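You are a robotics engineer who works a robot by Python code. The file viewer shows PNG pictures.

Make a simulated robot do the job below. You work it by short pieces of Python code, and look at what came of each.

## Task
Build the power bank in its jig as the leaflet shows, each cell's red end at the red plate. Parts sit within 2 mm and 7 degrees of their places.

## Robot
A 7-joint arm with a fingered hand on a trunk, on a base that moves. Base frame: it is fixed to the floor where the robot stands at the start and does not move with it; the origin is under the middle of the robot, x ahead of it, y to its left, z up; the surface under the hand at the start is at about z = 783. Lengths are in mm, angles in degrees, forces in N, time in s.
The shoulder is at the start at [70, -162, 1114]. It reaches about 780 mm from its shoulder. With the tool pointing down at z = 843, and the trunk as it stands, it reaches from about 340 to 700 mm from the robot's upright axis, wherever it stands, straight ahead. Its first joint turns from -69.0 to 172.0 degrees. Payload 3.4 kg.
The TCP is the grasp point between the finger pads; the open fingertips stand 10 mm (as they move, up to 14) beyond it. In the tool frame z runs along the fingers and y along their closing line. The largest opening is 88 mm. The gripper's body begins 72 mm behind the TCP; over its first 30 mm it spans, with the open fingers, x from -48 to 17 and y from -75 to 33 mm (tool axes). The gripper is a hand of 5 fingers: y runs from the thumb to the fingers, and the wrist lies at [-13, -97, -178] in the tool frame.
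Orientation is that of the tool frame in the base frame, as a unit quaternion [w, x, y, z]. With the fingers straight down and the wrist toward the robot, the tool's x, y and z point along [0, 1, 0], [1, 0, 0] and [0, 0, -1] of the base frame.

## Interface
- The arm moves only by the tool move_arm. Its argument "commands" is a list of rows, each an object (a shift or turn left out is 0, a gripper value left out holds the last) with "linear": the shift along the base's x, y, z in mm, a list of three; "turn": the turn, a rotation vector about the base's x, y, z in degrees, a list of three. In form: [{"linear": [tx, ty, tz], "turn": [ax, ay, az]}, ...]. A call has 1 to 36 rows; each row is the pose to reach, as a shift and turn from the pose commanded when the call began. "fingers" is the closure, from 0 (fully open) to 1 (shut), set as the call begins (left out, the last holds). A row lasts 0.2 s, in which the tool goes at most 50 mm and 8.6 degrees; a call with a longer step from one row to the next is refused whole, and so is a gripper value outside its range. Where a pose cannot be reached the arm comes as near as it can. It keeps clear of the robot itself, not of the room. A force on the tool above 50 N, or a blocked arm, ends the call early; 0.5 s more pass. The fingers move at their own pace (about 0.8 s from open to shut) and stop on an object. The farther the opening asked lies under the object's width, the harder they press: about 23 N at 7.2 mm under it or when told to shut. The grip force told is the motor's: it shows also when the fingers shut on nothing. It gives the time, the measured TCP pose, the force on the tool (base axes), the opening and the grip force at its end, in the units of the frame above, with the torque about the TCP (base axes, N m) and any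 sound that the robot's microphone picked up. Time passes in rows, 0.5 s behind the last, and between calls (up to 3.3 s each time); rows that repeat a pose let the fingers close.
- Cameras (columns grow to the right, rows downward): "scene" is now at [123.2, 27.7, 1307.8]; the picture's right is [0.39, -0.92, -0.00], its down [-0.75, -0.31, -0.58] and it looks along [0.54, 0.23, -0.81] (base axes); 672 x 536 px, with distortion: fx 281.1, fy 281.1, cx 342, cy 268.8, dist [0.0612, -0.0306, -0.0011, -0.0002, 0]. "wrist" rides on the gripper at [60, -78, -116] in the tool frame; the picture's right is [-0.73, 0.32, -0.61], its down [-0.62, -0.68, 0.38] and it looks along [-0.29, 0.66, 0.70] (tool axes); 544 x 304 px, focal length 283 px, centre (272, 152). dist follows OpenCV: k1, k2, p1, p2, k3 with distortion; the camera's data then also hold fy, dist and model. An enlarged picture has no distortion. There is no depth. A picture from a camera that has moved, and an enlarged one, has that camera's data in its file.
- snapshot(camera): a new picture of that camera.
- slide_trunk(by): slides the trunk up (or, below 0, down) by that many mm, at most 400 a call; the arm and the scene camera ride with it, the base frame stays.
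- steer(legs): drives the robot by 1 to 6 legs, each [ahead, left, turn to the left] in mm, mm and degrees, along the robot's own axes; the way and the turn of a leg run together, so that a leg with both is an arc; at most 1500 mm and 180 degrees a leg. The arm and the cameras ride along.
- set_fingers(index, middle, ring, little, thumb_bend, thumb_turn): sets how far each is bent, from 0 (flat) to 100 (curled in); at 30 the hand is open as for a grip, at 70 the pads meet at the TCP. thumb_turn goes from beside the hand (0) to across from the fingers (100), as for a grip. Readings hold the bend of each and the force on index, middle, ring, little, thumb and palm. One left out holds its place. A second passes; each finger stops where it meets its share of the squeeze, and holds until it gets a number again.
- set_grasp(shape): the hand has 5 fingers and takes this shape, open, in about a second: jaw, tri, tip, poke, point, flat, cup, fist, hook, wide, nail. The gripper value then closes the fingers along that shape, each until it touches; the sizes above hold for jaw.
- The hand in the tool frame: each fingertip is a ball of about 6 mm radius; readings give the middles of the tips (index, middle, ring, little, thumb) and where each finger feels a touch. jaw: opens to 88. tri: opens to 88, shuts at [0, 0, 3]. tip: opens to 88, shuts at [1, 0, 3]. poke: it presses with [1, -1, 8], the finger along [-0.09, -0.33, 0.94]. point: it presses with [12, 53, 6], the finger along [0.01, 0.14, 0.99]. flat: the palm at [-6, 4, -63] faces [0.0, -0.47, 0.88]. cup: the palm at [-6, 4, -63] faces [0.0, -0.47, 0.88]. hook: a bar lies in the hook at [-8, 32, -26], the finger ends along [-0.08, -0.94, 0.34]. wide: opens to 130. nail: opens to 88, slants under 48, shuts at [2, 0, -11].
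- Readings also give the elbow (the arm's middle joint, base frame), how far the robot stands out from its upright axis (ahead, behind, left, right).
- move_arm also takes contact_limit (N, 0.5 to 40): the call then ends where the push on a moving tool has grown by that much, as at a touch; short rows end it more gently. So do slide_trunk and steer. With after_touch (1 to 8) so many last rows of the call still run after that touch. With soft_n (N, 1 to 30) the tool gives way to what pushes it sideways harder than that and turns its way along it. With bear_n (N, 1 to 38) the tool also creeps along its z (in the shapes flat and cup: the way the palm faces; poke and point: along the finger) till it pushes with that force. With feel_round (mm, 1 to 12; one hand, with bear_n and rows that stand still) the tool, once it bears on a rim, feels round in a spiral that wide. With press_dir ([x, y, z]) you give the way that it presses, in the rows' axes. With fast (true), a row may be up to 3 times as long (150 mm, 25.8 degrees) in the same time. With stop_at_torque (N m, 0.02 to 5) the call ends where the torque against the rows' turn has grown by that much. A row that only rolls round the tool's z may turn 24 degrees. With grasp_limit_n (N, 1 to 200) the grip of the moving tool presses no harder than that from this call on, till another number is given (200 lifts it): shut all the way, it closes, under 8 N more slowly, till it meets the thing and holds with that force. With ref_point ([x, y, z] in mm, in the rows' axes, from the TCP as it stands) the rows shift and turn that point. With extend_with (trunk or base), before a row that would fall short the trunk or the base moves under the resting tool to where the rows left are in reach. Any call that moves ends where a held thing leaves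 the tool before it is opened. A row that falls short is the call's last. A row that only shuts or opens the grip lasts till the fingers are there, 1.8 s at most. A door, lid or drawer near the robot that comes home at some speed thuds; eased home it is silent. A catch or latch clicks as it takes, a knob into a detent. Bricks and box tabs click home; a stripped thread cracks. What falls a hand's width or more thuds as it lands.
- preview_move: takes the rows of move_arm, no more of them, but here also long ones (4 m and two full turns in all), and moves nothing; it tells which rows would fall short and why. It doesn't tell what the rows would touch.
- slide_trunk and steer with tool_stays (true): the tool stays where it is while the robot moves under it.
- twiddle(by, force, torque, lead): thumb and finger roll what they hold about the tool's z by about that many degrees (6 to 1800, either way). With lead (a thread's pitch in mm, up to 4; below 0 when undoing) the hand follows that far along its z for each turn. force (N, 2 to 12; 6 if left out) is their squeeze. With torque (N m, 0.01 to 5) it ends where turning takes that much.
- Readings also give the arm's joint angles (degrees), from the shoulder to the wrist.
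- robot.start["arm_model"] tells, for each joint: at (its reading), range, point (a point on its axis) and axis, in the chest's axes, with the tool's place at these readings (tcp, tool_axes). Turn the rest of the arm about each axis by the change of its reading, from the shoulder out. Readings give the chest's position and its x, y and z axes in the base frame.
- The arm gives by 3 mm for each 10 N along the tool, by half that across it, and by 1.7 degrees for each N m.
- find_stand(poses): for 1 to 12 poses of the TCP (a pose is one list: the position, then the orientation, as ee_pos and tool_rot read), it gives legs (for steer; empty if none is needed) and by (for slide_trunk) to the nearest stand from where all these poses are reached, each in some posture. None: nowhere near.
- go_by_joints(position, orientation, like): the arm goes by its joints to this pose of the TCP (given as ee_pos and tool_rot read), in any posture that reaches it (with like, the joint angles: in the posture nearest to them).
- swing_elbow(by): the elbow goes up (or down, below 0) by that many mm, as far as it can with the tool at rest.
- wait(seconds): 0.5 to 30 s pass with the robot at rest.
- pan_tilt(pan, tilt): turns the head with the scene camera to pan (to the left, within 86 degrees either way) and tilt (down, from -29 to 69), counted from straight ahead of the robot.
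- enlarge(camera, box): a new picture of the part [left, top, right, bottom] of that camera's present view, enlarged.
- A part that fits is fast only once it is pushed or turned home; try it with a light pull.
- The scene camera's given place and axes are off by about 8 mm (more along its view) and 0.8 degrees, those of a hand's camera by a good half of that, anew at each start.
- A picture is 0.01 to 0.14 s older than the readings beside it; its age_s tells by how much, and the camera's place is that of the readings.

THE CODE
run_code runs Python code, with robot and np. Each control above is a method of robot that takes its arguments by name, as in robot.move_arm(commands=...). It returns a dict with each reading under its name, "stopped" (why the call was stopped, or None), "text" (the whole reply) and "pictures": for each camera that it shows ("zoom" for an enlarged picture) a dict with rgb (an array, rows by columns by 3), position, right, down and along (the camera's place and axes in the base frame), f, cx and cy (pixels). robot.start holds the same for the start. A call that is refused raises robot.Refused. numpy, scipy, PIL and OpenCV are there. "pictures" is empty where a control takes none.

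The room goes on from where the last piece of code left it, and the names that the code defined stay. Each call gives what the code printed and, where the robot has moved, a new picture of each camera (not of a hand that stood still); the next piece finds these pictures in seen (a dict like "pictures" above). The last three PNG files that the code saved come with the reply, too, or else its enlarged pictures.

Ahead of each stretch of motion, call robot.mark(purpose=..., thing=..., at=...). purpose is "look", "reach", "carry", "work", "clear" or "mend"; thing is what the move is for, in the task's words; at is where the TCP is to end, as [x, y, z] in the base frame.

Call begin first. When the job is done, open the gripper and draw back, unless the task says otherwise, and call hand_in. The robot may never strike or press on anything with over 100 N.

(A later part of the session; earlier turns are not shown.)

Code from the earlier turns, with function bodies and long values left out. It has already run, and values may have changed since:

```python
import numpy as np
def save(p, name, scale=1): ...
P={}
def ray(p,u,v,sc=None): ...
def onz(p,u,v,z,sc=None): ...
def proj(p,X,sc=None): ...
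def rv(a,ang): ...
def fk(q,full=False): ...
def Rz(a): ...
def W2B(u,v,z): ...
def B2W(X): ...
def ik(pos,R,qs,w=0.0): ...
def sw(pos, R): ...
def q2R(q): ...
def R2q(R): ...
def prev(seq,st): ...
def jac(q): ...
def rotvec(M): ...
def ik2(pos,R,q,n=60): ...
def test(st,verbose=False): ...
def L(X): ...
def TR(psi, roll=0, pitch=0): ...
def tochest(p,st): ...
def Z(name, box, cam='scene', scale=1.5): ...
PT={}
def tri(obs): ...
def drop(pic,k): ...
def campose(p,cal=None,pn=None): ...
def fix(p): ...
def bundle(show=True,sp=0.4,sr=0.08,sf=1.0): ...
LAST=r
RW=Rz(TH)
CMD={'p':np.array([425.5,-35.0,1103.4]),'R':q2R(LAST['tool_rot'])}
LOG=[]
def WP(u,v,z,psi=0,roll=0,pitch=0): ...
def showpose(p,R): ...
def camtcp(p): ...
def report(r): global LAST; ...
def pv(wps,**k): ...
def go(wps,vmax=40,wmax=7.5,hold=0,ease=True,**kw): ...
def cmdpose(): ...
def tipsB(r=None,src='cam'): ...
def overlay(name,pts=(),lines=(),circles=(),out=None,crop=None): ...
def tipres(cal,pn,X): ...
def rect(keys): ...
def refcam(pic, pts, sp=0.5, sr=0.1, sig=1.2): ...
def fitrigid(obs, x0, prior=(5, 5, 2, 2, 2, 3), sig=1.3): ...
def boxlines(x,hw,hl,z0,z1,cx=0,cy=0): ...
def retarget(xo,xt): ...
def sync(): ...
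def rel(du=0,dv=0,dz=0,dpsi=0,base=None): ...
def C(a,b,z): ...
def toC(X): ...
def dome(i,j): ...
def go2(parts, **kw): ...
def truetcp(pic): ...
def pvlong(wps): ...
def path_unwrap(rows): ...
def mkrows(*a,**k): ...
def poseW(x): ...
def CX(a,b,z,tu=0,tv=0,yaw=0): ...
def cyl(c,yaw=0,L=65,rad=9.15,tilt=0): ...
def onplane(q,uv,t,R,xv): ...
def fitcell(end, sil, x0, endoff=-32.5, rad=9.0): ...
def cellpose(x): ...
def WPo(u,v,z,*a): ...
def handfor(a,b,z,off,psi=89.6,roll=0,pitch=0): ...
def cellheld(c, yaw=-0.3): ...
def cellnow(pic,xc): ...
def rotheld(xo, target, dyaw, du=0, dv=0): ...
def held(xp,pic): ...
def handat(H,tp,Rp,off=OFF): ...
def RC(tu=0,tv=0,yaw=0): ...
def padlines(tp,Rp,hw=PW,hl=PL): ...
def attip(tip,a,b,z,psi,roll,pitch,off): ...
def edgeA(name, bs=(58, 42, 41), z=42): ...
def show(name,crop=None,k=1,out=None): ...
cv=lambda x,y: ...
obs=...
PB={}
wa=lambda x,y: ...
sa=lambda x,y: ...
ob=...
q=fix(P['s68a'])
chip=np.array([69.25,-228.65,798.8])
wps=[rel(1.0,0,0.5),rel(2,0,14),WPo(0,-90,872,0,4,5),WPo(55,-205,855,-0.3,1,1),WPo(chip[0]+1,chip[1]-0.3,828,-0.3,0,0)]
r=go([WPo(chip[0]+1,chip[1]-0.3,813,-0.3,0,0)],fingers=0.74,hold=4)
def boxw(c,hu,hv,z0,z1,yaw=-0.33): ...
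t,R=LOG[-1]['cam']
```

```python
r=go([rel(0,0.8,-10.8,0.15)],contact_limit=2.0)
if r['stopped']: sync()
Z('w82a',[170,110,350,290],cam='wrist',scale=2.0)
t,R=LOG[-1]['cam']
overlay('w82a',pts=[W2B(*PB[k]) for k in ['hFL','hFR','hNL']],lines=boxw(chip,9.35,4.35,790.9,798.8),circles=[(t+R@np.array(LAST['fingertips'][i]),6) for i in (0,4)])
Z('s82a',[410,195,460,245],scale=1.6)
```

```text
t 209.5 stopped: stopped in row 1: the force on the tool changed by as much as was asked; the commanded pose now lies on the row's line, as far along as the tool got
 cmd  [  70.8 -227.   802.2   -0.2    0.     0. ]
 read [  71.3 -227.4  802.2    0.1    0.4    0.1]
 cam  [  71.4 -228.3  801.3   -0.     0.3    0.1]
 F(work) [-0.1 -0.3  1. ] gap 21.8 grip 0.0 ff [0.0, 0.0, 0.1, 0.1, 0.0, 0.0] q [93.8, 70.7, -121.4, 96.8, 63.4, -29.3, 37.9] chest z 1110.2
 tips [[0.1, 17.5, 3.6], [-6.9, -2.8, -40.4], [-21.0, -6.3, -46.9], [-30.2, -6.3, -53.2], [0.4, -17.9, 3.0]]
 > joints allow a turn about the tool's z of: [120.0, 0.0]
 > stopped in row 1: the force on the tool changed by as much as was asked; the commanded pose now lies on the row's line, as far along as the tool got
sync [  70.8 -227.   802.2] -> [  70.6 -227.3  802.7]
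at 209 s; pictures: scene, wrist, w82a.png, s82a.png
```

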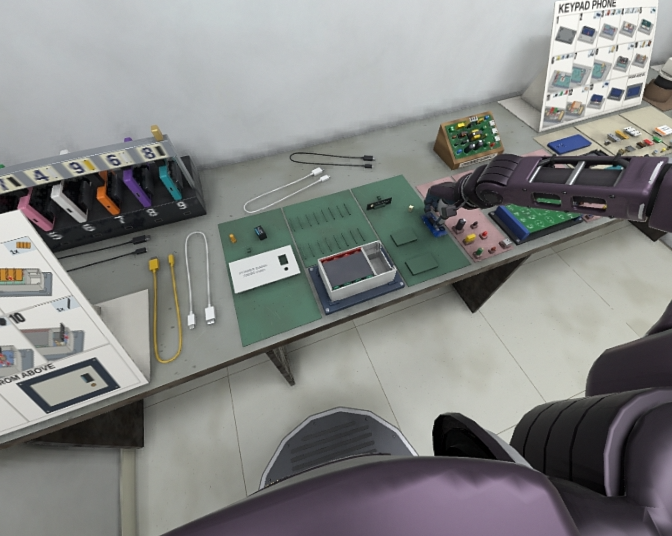

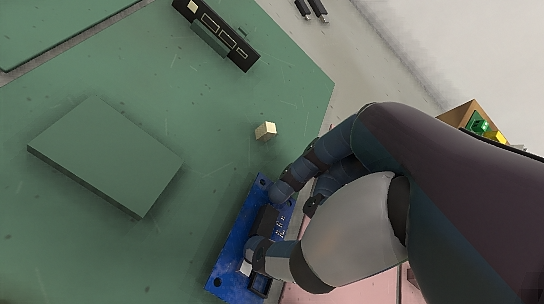

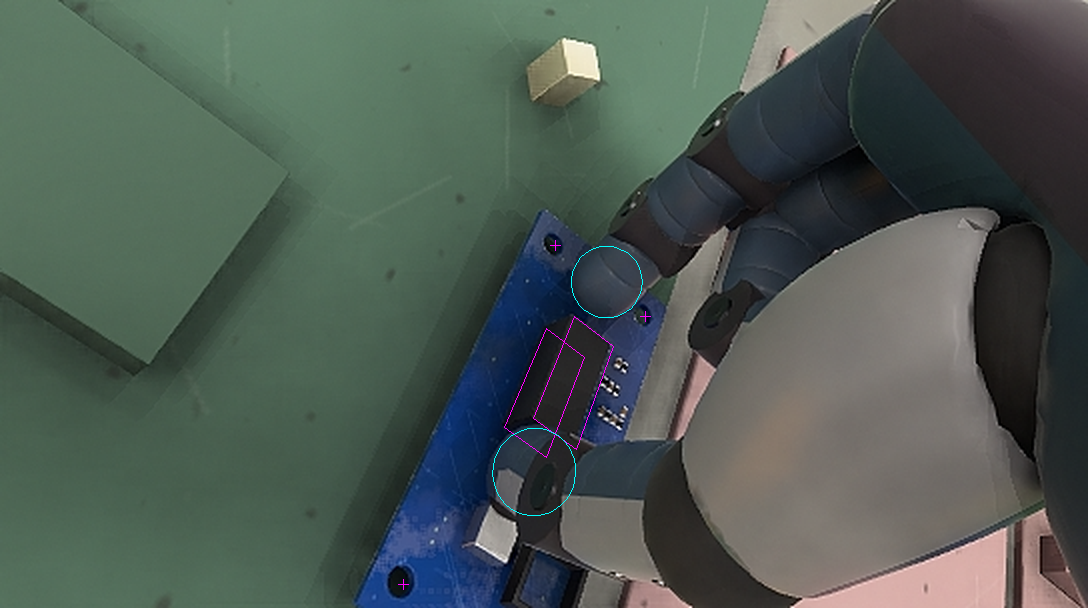

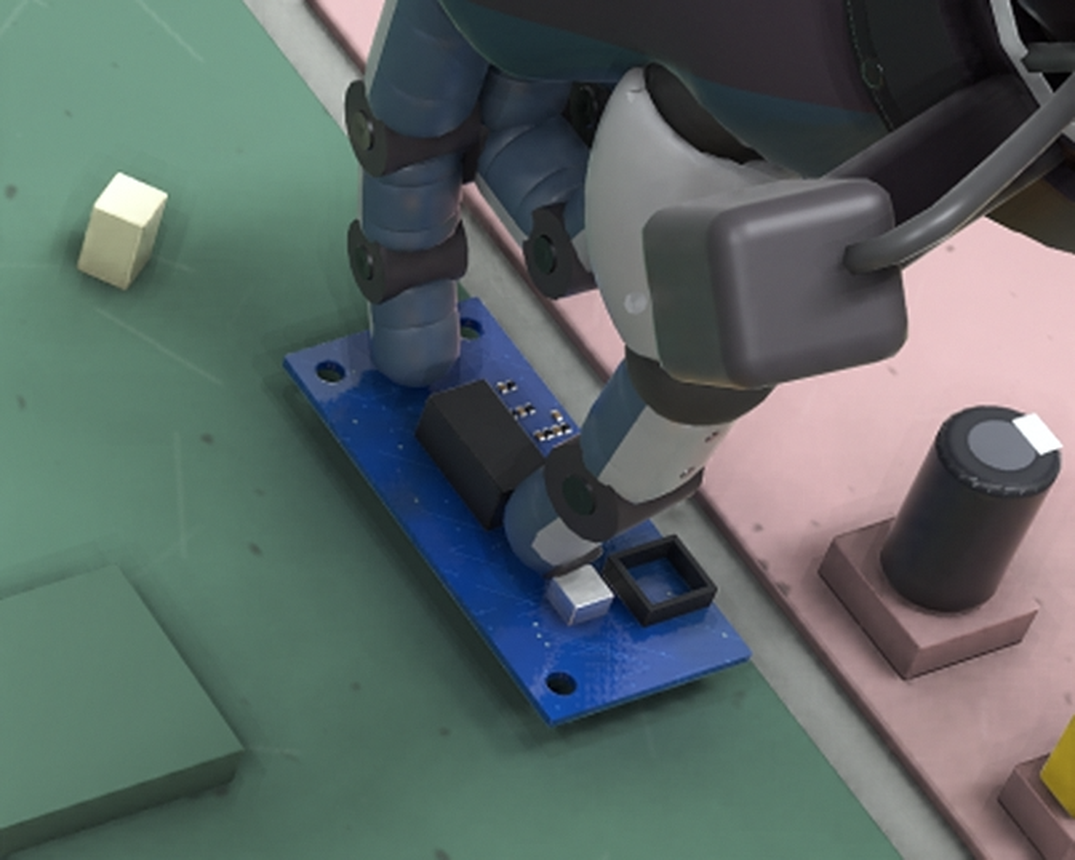

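```python
r=go([rel(-1.4,-0.3,-1.0)],hold=4,fingers=0.9,grasp_limit_n=6)
Z('w83a',[170,110,350,304],cam='wrist',scale=2.0)
t,R=LOG[-1]['cam']
overlay('w83a',pts=[W2B(*PB[k]) for k in ['hFL','hFR','hNL']],lines=boxw(chip,9.35,4.35,790.9,798.8))
Z('s83a',[410,195,460,245],scale=1.6)
```

```text
t 210.9 stopped: None
 cmd  [  69.2 -227.6  801.7   -0.2    0.     0. ]
 read [  70.8 -229.2  802.5   -0.1    0.4   -0. ]
 cam  [  70.9 -229.2  801.4    0.1    0.4   -0.1]
 F(work) [ 1.  -0.9  3.4] gap 13.4 grip 6.7 ff [10.9, 0.0, 0.0, 0.1, 6.1, 0.2] q [93.6, 71.0, -121.3, 97.0, 63.0, -29.1, 38.1] chest z 1110.2
 tips [[1.0, 12.3, 3.3], [-7.2, -3.4, -45.8], [-20.8, -6.0, -52.1], [-29.8, -7.0, -56.5], [-0.4, -13.1, 1.5]]
 > mean force: [0.43, -0.53, 2.7]
 > touch: [[1.3, 11.1, 5.6], -, -, -, [-0.2, -9.8, 2.1]]
 > joints allow a turn about the tool's z of: [130.0, 0.0]
at 211 s; pictures: scene, wrist, w83a.png, s83a.png
```

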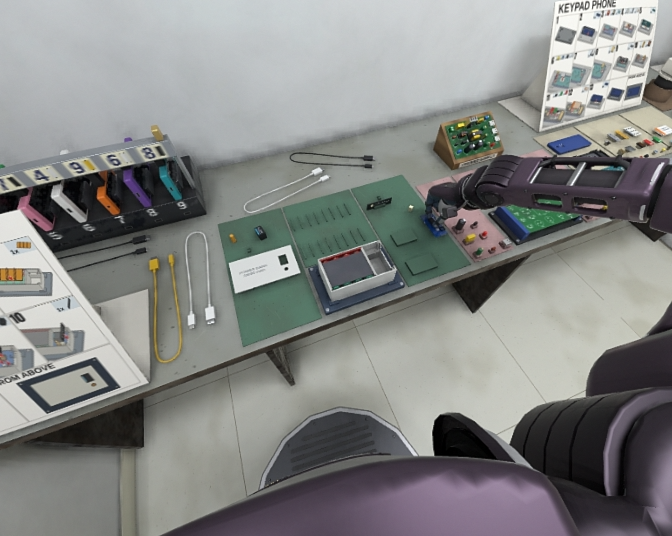

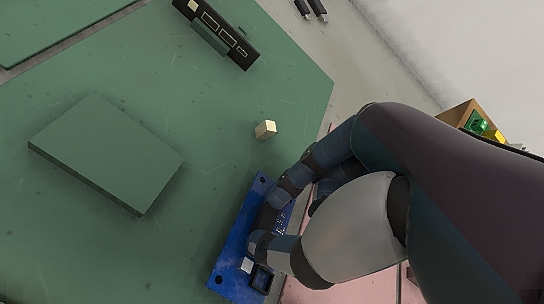

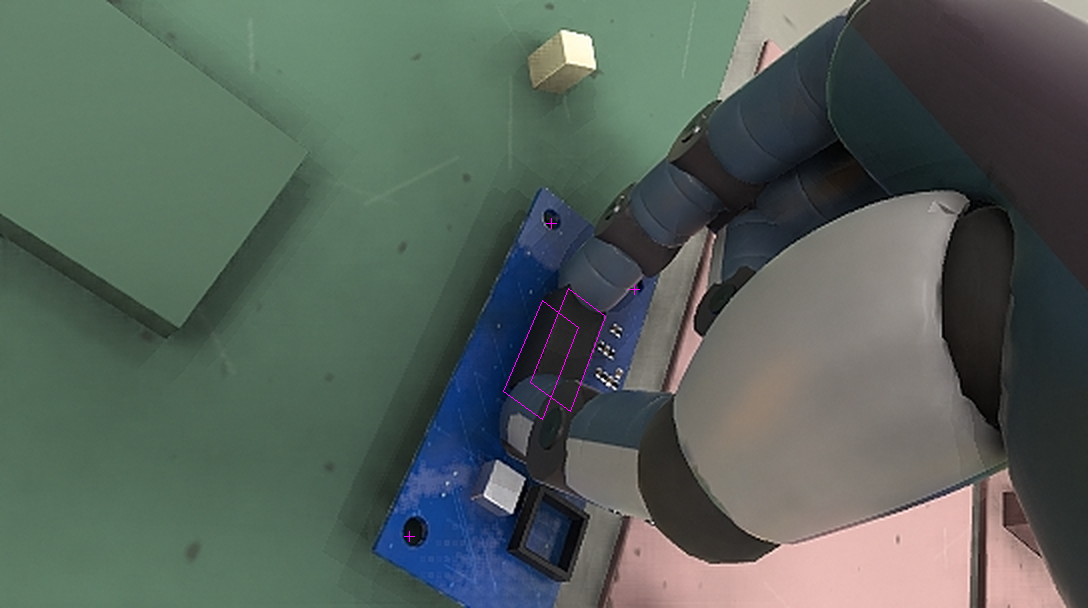

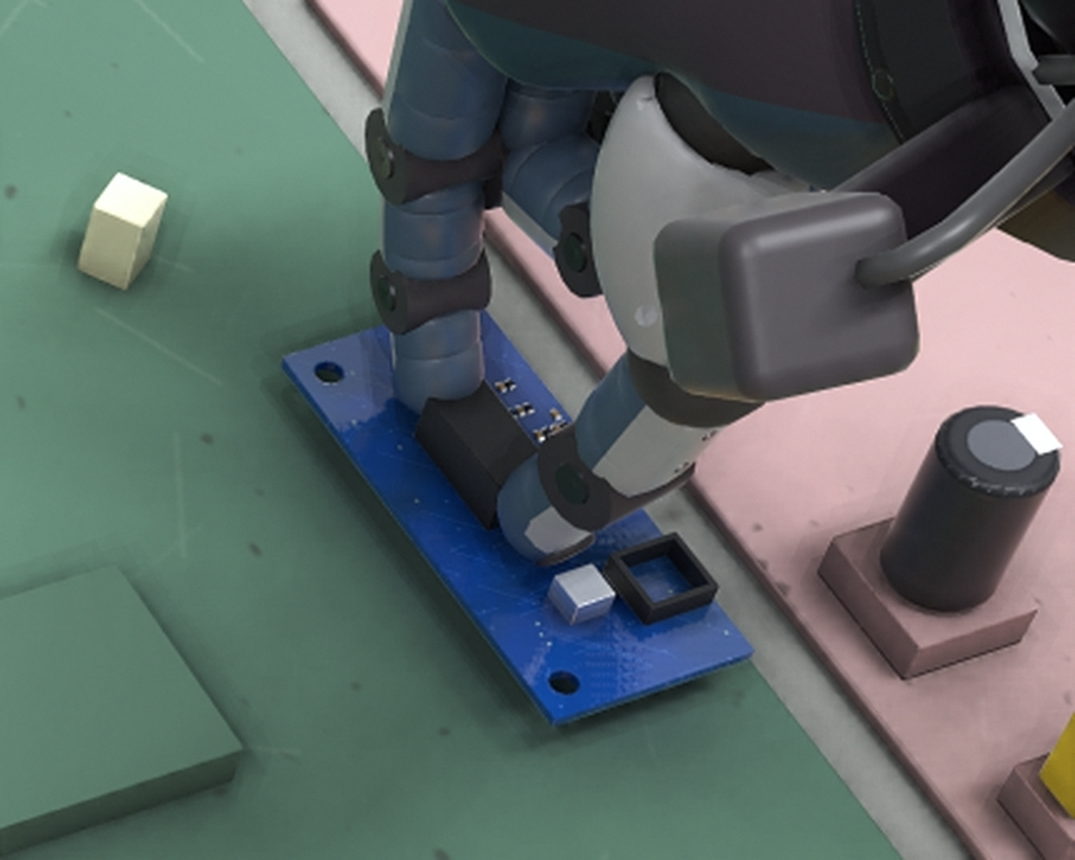

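```python
robot.mark(purpose='carry',thing='circuit board',at=[float(x) for x in C(7,-42.5,37.3)])
r=go([rel(0,0,14)],vmax=8)
Z('w84a',[170,110,350,304],cam='wrist',scale=2.0)
Z('s84a',[410,190,460,240],scale=1.6)
```

```text
t 212.1 stopped: None
 cmd  [  69.2 -227.6  815.7   -0.2    0.     0. ]
 read [  70.  -226.6  815.4    0.1    0.3    0. ]
 cam  [  69.2 -228.1  815.4   -0.     0.5    0. ]
 F(work) [ 0.3  0.3 -0.3] gap 12.9 grip 6.2 ff [6.2, 0.0, 0.1, 0.1, 6.3, 0.0] q [95.6, 72.0, -120.7, 98.3, 65.2, -31.5, 36.1] chest z 1110.2
 tips [[1.6, 12.9, 3.5], [-6.9, -2.0, -50.2], [-21.5, -3.9, -54.4], [-30.8, -4.5, -58.8], [-0.4, -13.1, 1.5]]
 > touch: [[1.5, 9.4, 3.7], -, -, -, [-0.4, -10.1, 2.8]]
 > joints allow a turn about the tool's z of: [120.0, 0.0]
at 212 s; pictures: scene, wrist, w84a.png, s84a.png
```

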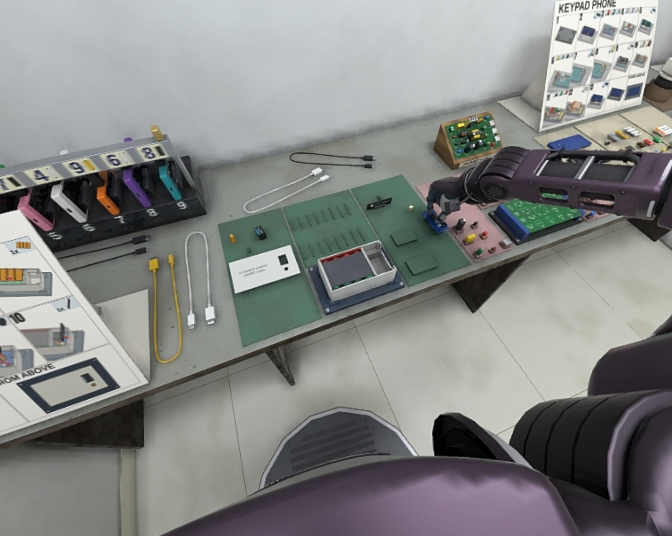

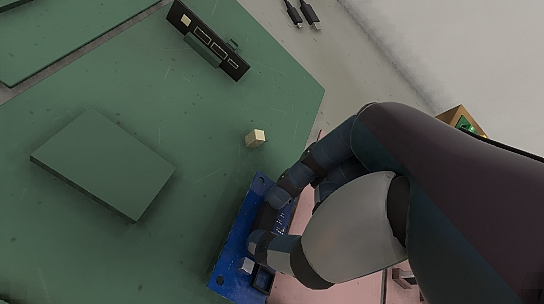

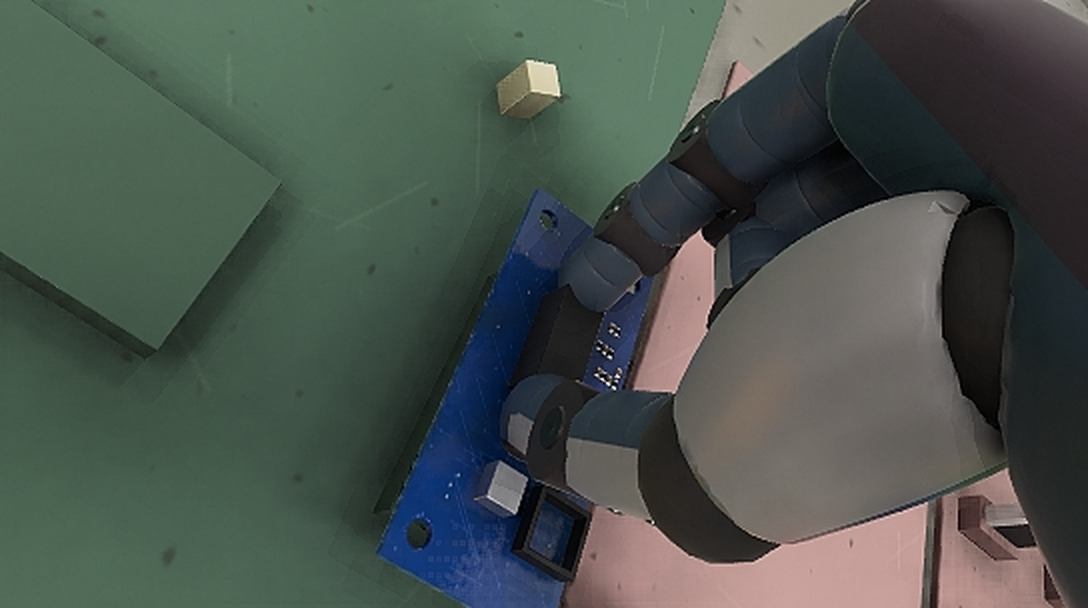

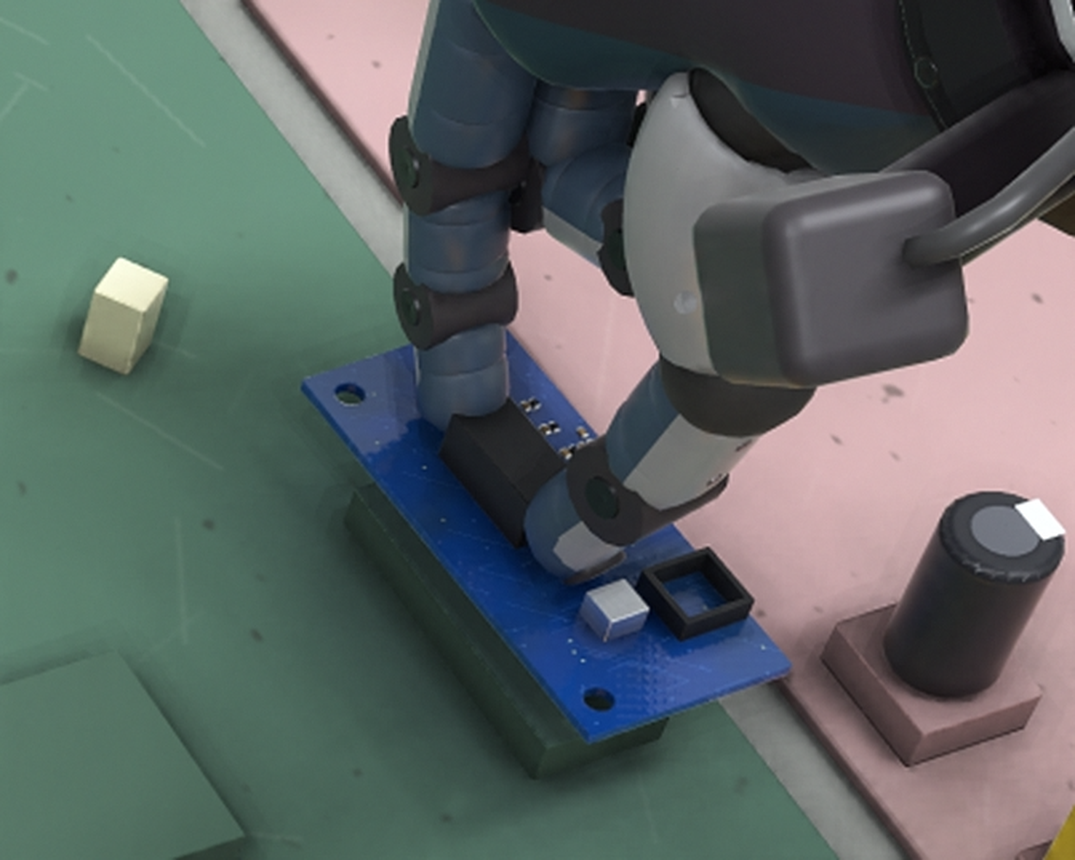

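```python
M={'hFL':(30,11.0,0),'hFR':(30,-11.0,0),'hNL':(-30,11.0,0),'bFL':(35,15.4,0),'bNL':(-35,15.4,0),'bNR':(-35,-15.4,0),'bFR':(35,-15.4,0),'soNR':(-25.8,-14.5,3.5),'soNL':(-25.8,-4.3,3.5),'soFR':(-15.4,-14.5,3.5)}
xb=fitrigid([('w84a',M['hFL'],(548,220)),('w84a',M['hNL'],(418,534)),('w84a',M['bFL'],(539,189)),('w84a',M['bNL'],(378,551)),('w84a',M['soNR'],(574,579)),
 ('s84a',M['hFL'],(349,393)),('s84a',M['hNL'],(598,698)),('s84a',M['bNR'],(791,669)),('s84a',M['bNL'],(590,736)),('s84a',M['bFL'],(303,379))],[63,-230.5,805,0,0,0],prior=(3,3,3,3,3,3))
H=held(xb,'w84a'); print(H)
def pcblines(tp,Rp): return padlines(tp,Rp,35,15.4)
hv=handat(H,C(0,-44.3,50),RC(),[0,1.8,0.5]); print(showpose(*hv))
wps=[rel(0,0,20),(W2B(58,-200,866),CMD['R']),(hv[0]+RW@np.array([8,-25,18]),hv[1]),hv]
pv(wps,vmax=30)
r=go(wps,vmax=30)
t,R=LOG[-1]['cam']; L_=pcblines(t+R@H[0],R@H[1])
Z('w85a',[170,110,350,304],cam='wrist',scale=2.0)
Z('s85a',[300,225,405,315],scale=1.9)
overlay('w85a',pts=[PT[k] for k in ['CNL','CFL','CFR','CNR','sFR','iwRf','iwRn']],lines=L_)
overlay('s85a',pts=[PT[k] for k in ['CNL','CFL','CFR','CNR','sNL','sFL','sNR']],lines=L_)
```

```text
fit [  62.82 -230.14  804.1     0.38    1.19    0.94] +- [0.18 0.19 0.29 0.49 0.24 0.16] res [ 1.   1.7  1.2 -0.1  1.1 -0.1  1.7  3.7 -2.   2.6 -0.2  0.6 -2.1  0.8 -1.6 -2.6 -1.3 -0.5 -1.5 -0.6]
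(array([-2.1, -6.4, 11.3]), array([[ 0.,  1.,  0.],
       [ 1., -0.,  0.],
       [ 0.,  0., -1.]]))
[  5.1 -46.2 852.8  -1.4   0.1  -1.2]
10 rows: every row is in reach
t 214.5 stopped: None
 cmd  [  5.1 -46.2 852.8  -1.4   0.1  -1.2]
 read [  5.6 -46.3 853.3  -1.2   0.6  -0.9]
 cam  [  6.1 -47.7 853.7  -1.2   0.4  -1.1]
 F(work) [-1.  -0.6 -0.5] gap 12.1 grip 6.4 ff [5.9, 0.0, 0.0, 0.0, 5.9, 0.0] q [93.8, 63.5, -114.8, 136.0, 36.0, -64.4, 83.8] chest z 1109.7
 tips [[0.7, 12.3, 3.4], [-6.9, -2.0, -50.2], [-21.7, -4.0, -54.5], [-30.8, -4.5, -58.8], [0.9, -14.9, 3.3]]
 > touch: [[0.4, 9.1, 3.4], -, -, -, [0.7, -10.8, 2.8]]
 > joints allow a turn about the tool's z of: [90.0, -40.0]
at 215 s; pictures: scene, wrist, w85a.png, s85a.png
```

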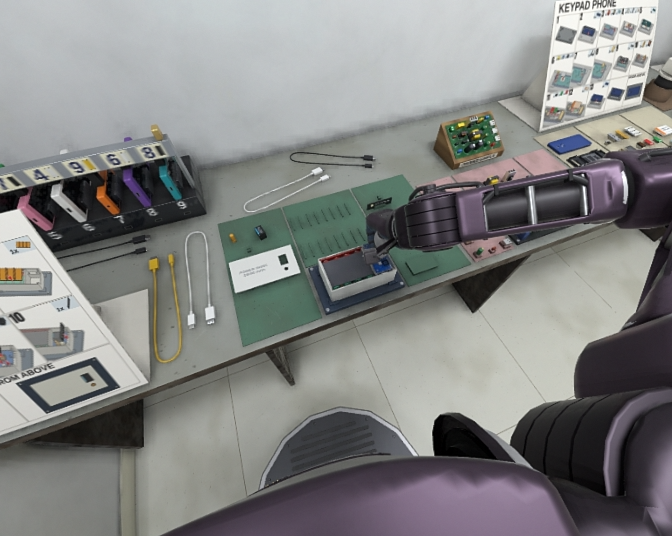

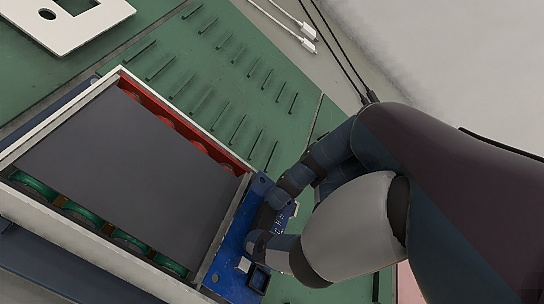

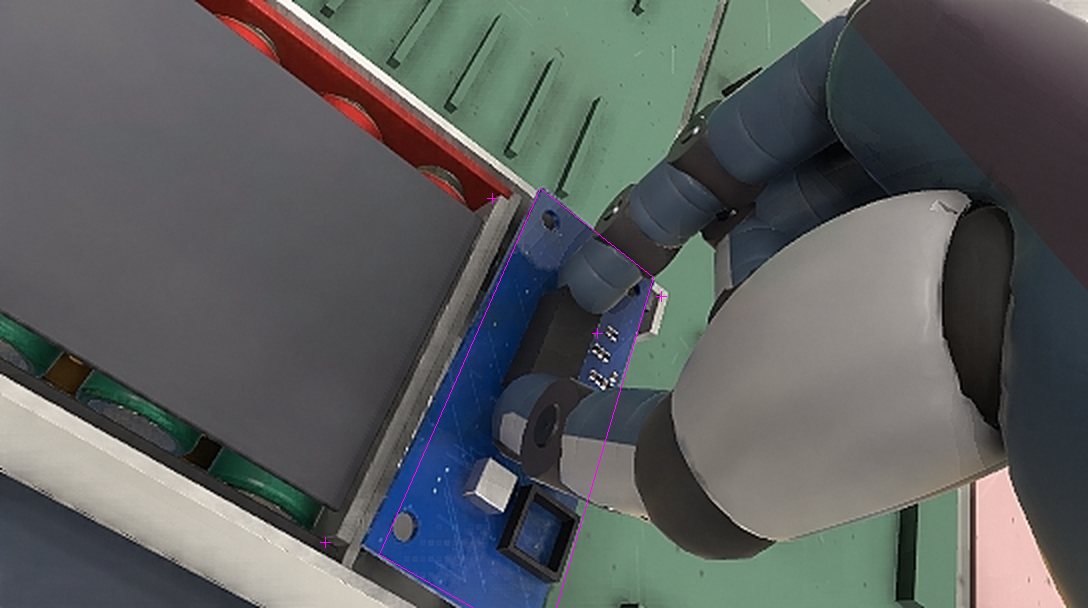

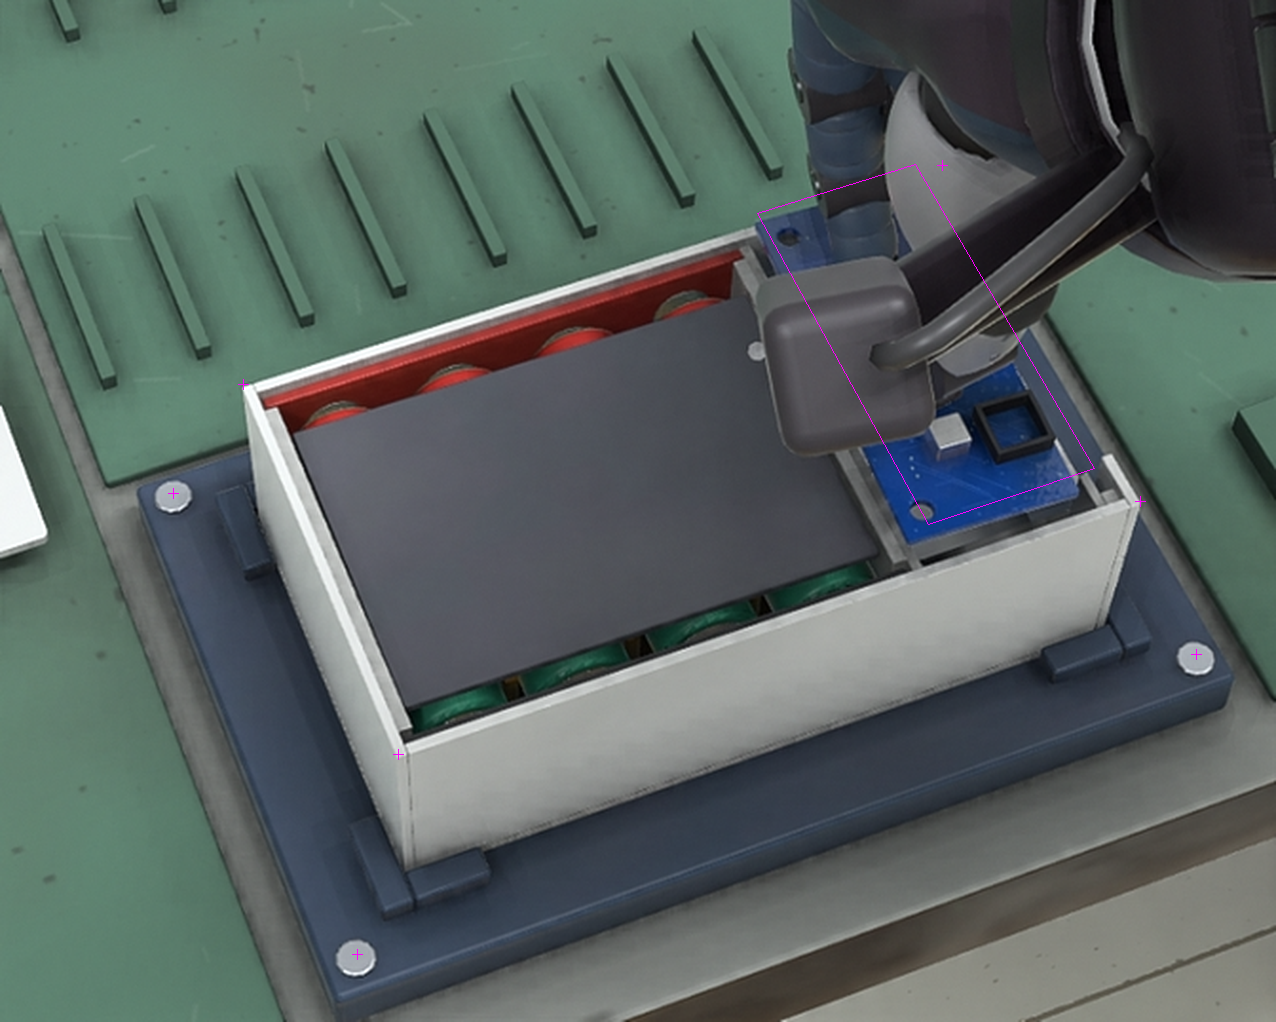

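```python
Z('s85b',[356,238,398,278],scale=1.8)
Z('w85b',[185,160,300,304],cam='wrist',scale=2.0)
print(P['w85b']['rgb'].shape,P['s85b']['rgb'].shape)
for k in ['iwRf','iwRn','CFR','divn']: print(k,toC(PT[k]))
show('w85b',k=1.8)
```

```text
(304, 544, 3) (538, 672, 3)
iwRf [ 33.4 -23.4  43.2]
iwRn [-34.  -23.5  43.1]
CFR [ 38.9 -66.8  44.4]
divn [-39.2 -26.4  43.8]
w85b (1958, 1094) wrist [-67.9  18.3 968.5]
at 215 s; pictures: s85b.png, w85b.png, v_w85b.png
```

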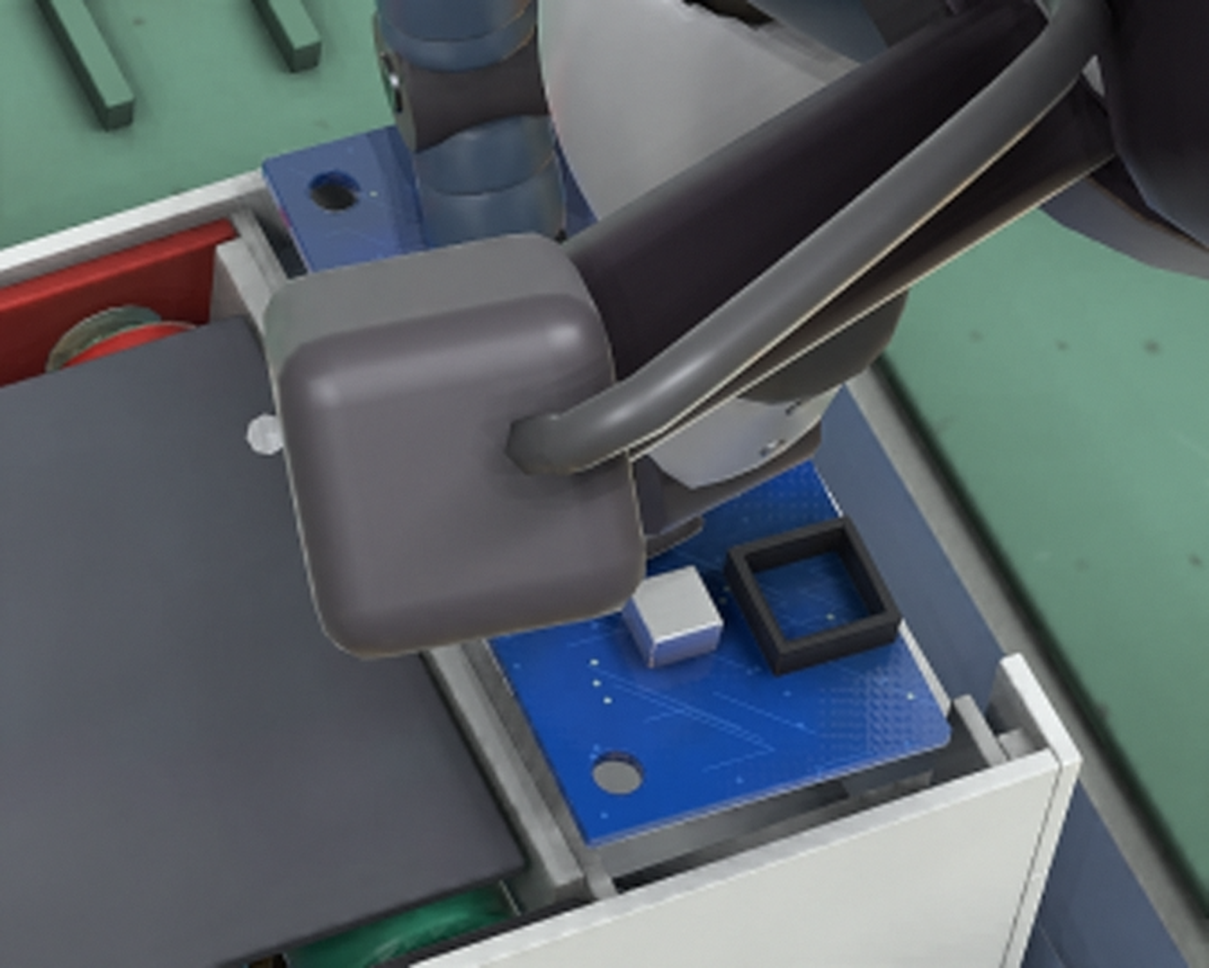

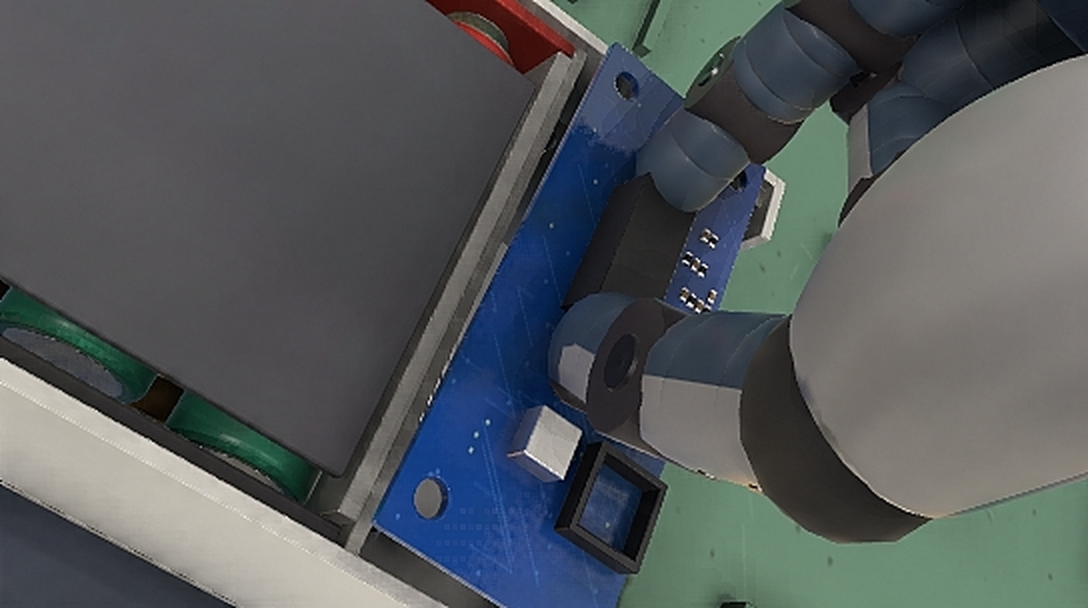

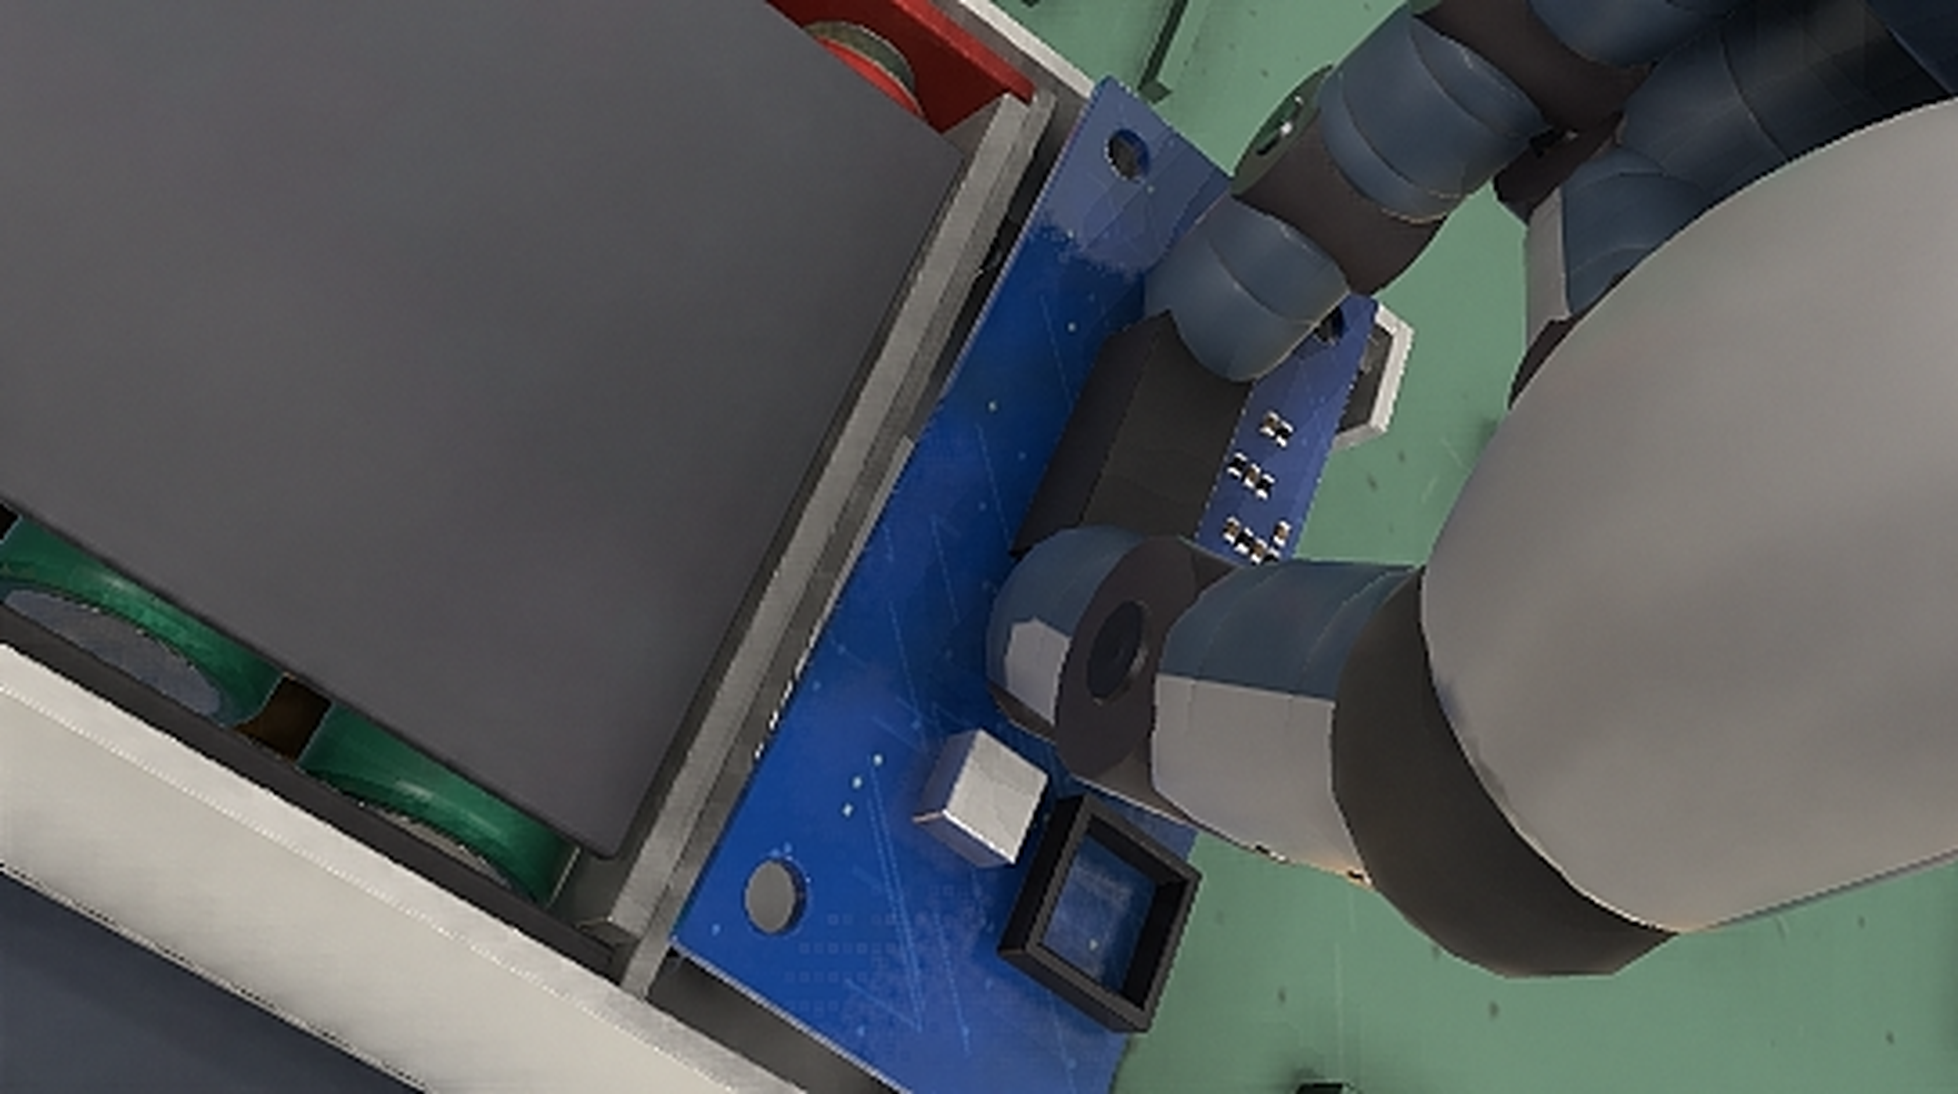

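```python
k=1/1.8
PT['CFRo']=C(39,-67.05,44.4); PT['CNRo']=C(-39,-67.05,44.4); PT['wFRn']=C(28.1,-67.05,44.4); PT['wNRf']=C(-28.05,-67.05,44.4)
refcam([('s85a',{'sFL':(173,496),'sNL':(356,958),'sNR':(1196,658),'CFL':(243,386)}),('s85b',{'iwRf':(216,246),'iwRn':(556,886),'CNRo':(1081,763),'wNRf':(1019,654)})],None)
refcam('w85b',{'iwRf':(1007*k,94*k),'iwRn':(608*k,918*k),'CFRo':(1413*k,332*k),'wFRn':(1384*k,431*k)},sig=1.5)
xb=fitrigid([('w85b',M['hFL'],(1129*k,153*k)),('w85b',M['hNL'],(774*k,896*k)),('w85b',M['bFL'],(1109*k,76*k)),('w85b',M['bNL'],(677*k,941*k)),('w85b',M['soNR'],(1146*k,1031*k)),('w85b',M['soFR'],(1201*k,875*k)),
 ('s85b',M['hFL'],(334,190)),('s85b',M['hNL'],(617,773)),('s85b',M['bNR'],(950,738)),('s85b',M['bNL'],(590,841)),('s85b',M['bFL'],(263,160)),('s85b',M['soNR'],(903,615)),('s85b',M['soFR'],(847,517))],CX(0,-44,50),prior=(3,3,3,4,4,4),sig=2)
tp_,Rp=poseW(xb); print(toC(tp_))
for k_ in ['bFL','bFR','bNL','bNR','hFL','hFR','hNL']: print(k_,toC(tp_+Rp@np.array(M[k_])))
print(showpose(*truetcp('w85b')))
```

```text
refcam ('scene', 125) [ 0.17 -0.24  0.13 -0.07  0.04  0.09] before [  0.9  -2.1   1.3  -3.5   0.9  -3.    0.9  -1.7   1.6  -2.8   3.1  -5.8   4.  -10.4   3.1  -8.1] after [-0.5 -0.6 -1.  -1.4 -0.8  0.6 -0.3  0.1 -0.3  2.9 -0.   0.9  1.1 -2.7  0.4 -0.6]
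refcam ('wrist', 125) [-0.87  0.95 -0.35  0.09  0.09  0.02] before [-11.6   4.2 -14.7   9.8  -8.2   3.3  -8.8   6.4] after [-1.4 -0.5 -0.4  0.9  0.5 -1.4  0.2  1.3]
fit [ -1.84 -47.37 842.07   0.53  -0.7   -2.57] +- [0.21 0.17 0.36 0.48 0.26 0.14] res [ 0.2  0.6  0.6 -0.2  1.1 -1.1 -0.9 -0.1  0.2  0.5 -0.2 -0.7  0.5  1.5  0.5  0.4  2.  -4.   0.4 -0.8 -0.1 -0.8 -2.7  4.9 -0.4 -0.4]
[ -0.8 -41.8  51.2]
bFL [ 34.8 -27.7  51.7]
bFR [ 33.6 -58.5  51.4]
bNL [-35.2 -25.1  50.9]
bNR [-36.3 -55.9  50.6]
hFL [ 29.6 -31.9  51.6]
hFR [ 28.8 -53.9  51.4]
hNL [-30.3 -29.7  50.9]
[  4.9 -46.8 853.1  -1.2   0.5  -1. ]
at 215 s; pictures: none, as the robot has not moved
```

```python
w=retarget(xb,CX(0,-44.3,46.0))
r=go([w],contact_limit=2)
if r['stopped']: sync()
Z('s86a',[300,225,405,315],scale=1.9)
Z('s86b',[356,238,398,278],scale=1.8)
Z('w86b',[185,160,300,304],cam='wrist',scale=3)
L_=pcblines(C(0,-44.2,46),RC())
overlay('s86b',pts=[PT[k] for k in ['iwRf','iwRn','CNRo','wNRf']],lines=L_)
overlay('w86b',pts=[PT[k] for k in ['iwRf','iwRn','CFRo','wFRn']],lines=L_,crop=[300,0,1400,912])
```

```text
t 215.2 stopped: None
 cmd  [  5.9 -48.3 847.5   0.8  -0.5  -0.5]
 read [  4.9 -48.3 847.5   0.5   0.1  -0.8]
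 cam  [  6.  -49.2 846.4   0.7   0.1  -0.8]
 F(work) [ 0.1  0.3 -0.4] gap 12.1 grip 5.6 ff [5.7, 0.1, 0.0, 0.1, 5.9, 0.0] q [93.4, 64.0, -115.3, 135.1, 35.7, -62.3, 81.4] chest z 1109.7
 tips [[0.7, 12.3, 3.4], [-6.9, -2.0, -50.2], [-21.7, -4.0, -54.5], [-30.8, -4.5, -58.8], [0.9, -14.9, 3.3]]
 > touch: [[0.3, 9.1, 3.9], -, -, -, [0.7, -9.8, 2.9]]
 > joints allow a turn about the tool's z of: [90.0, -40.0]
at 215 s; pictures: scene, wrist, s86a.png, s86b.png, w86b.png
```

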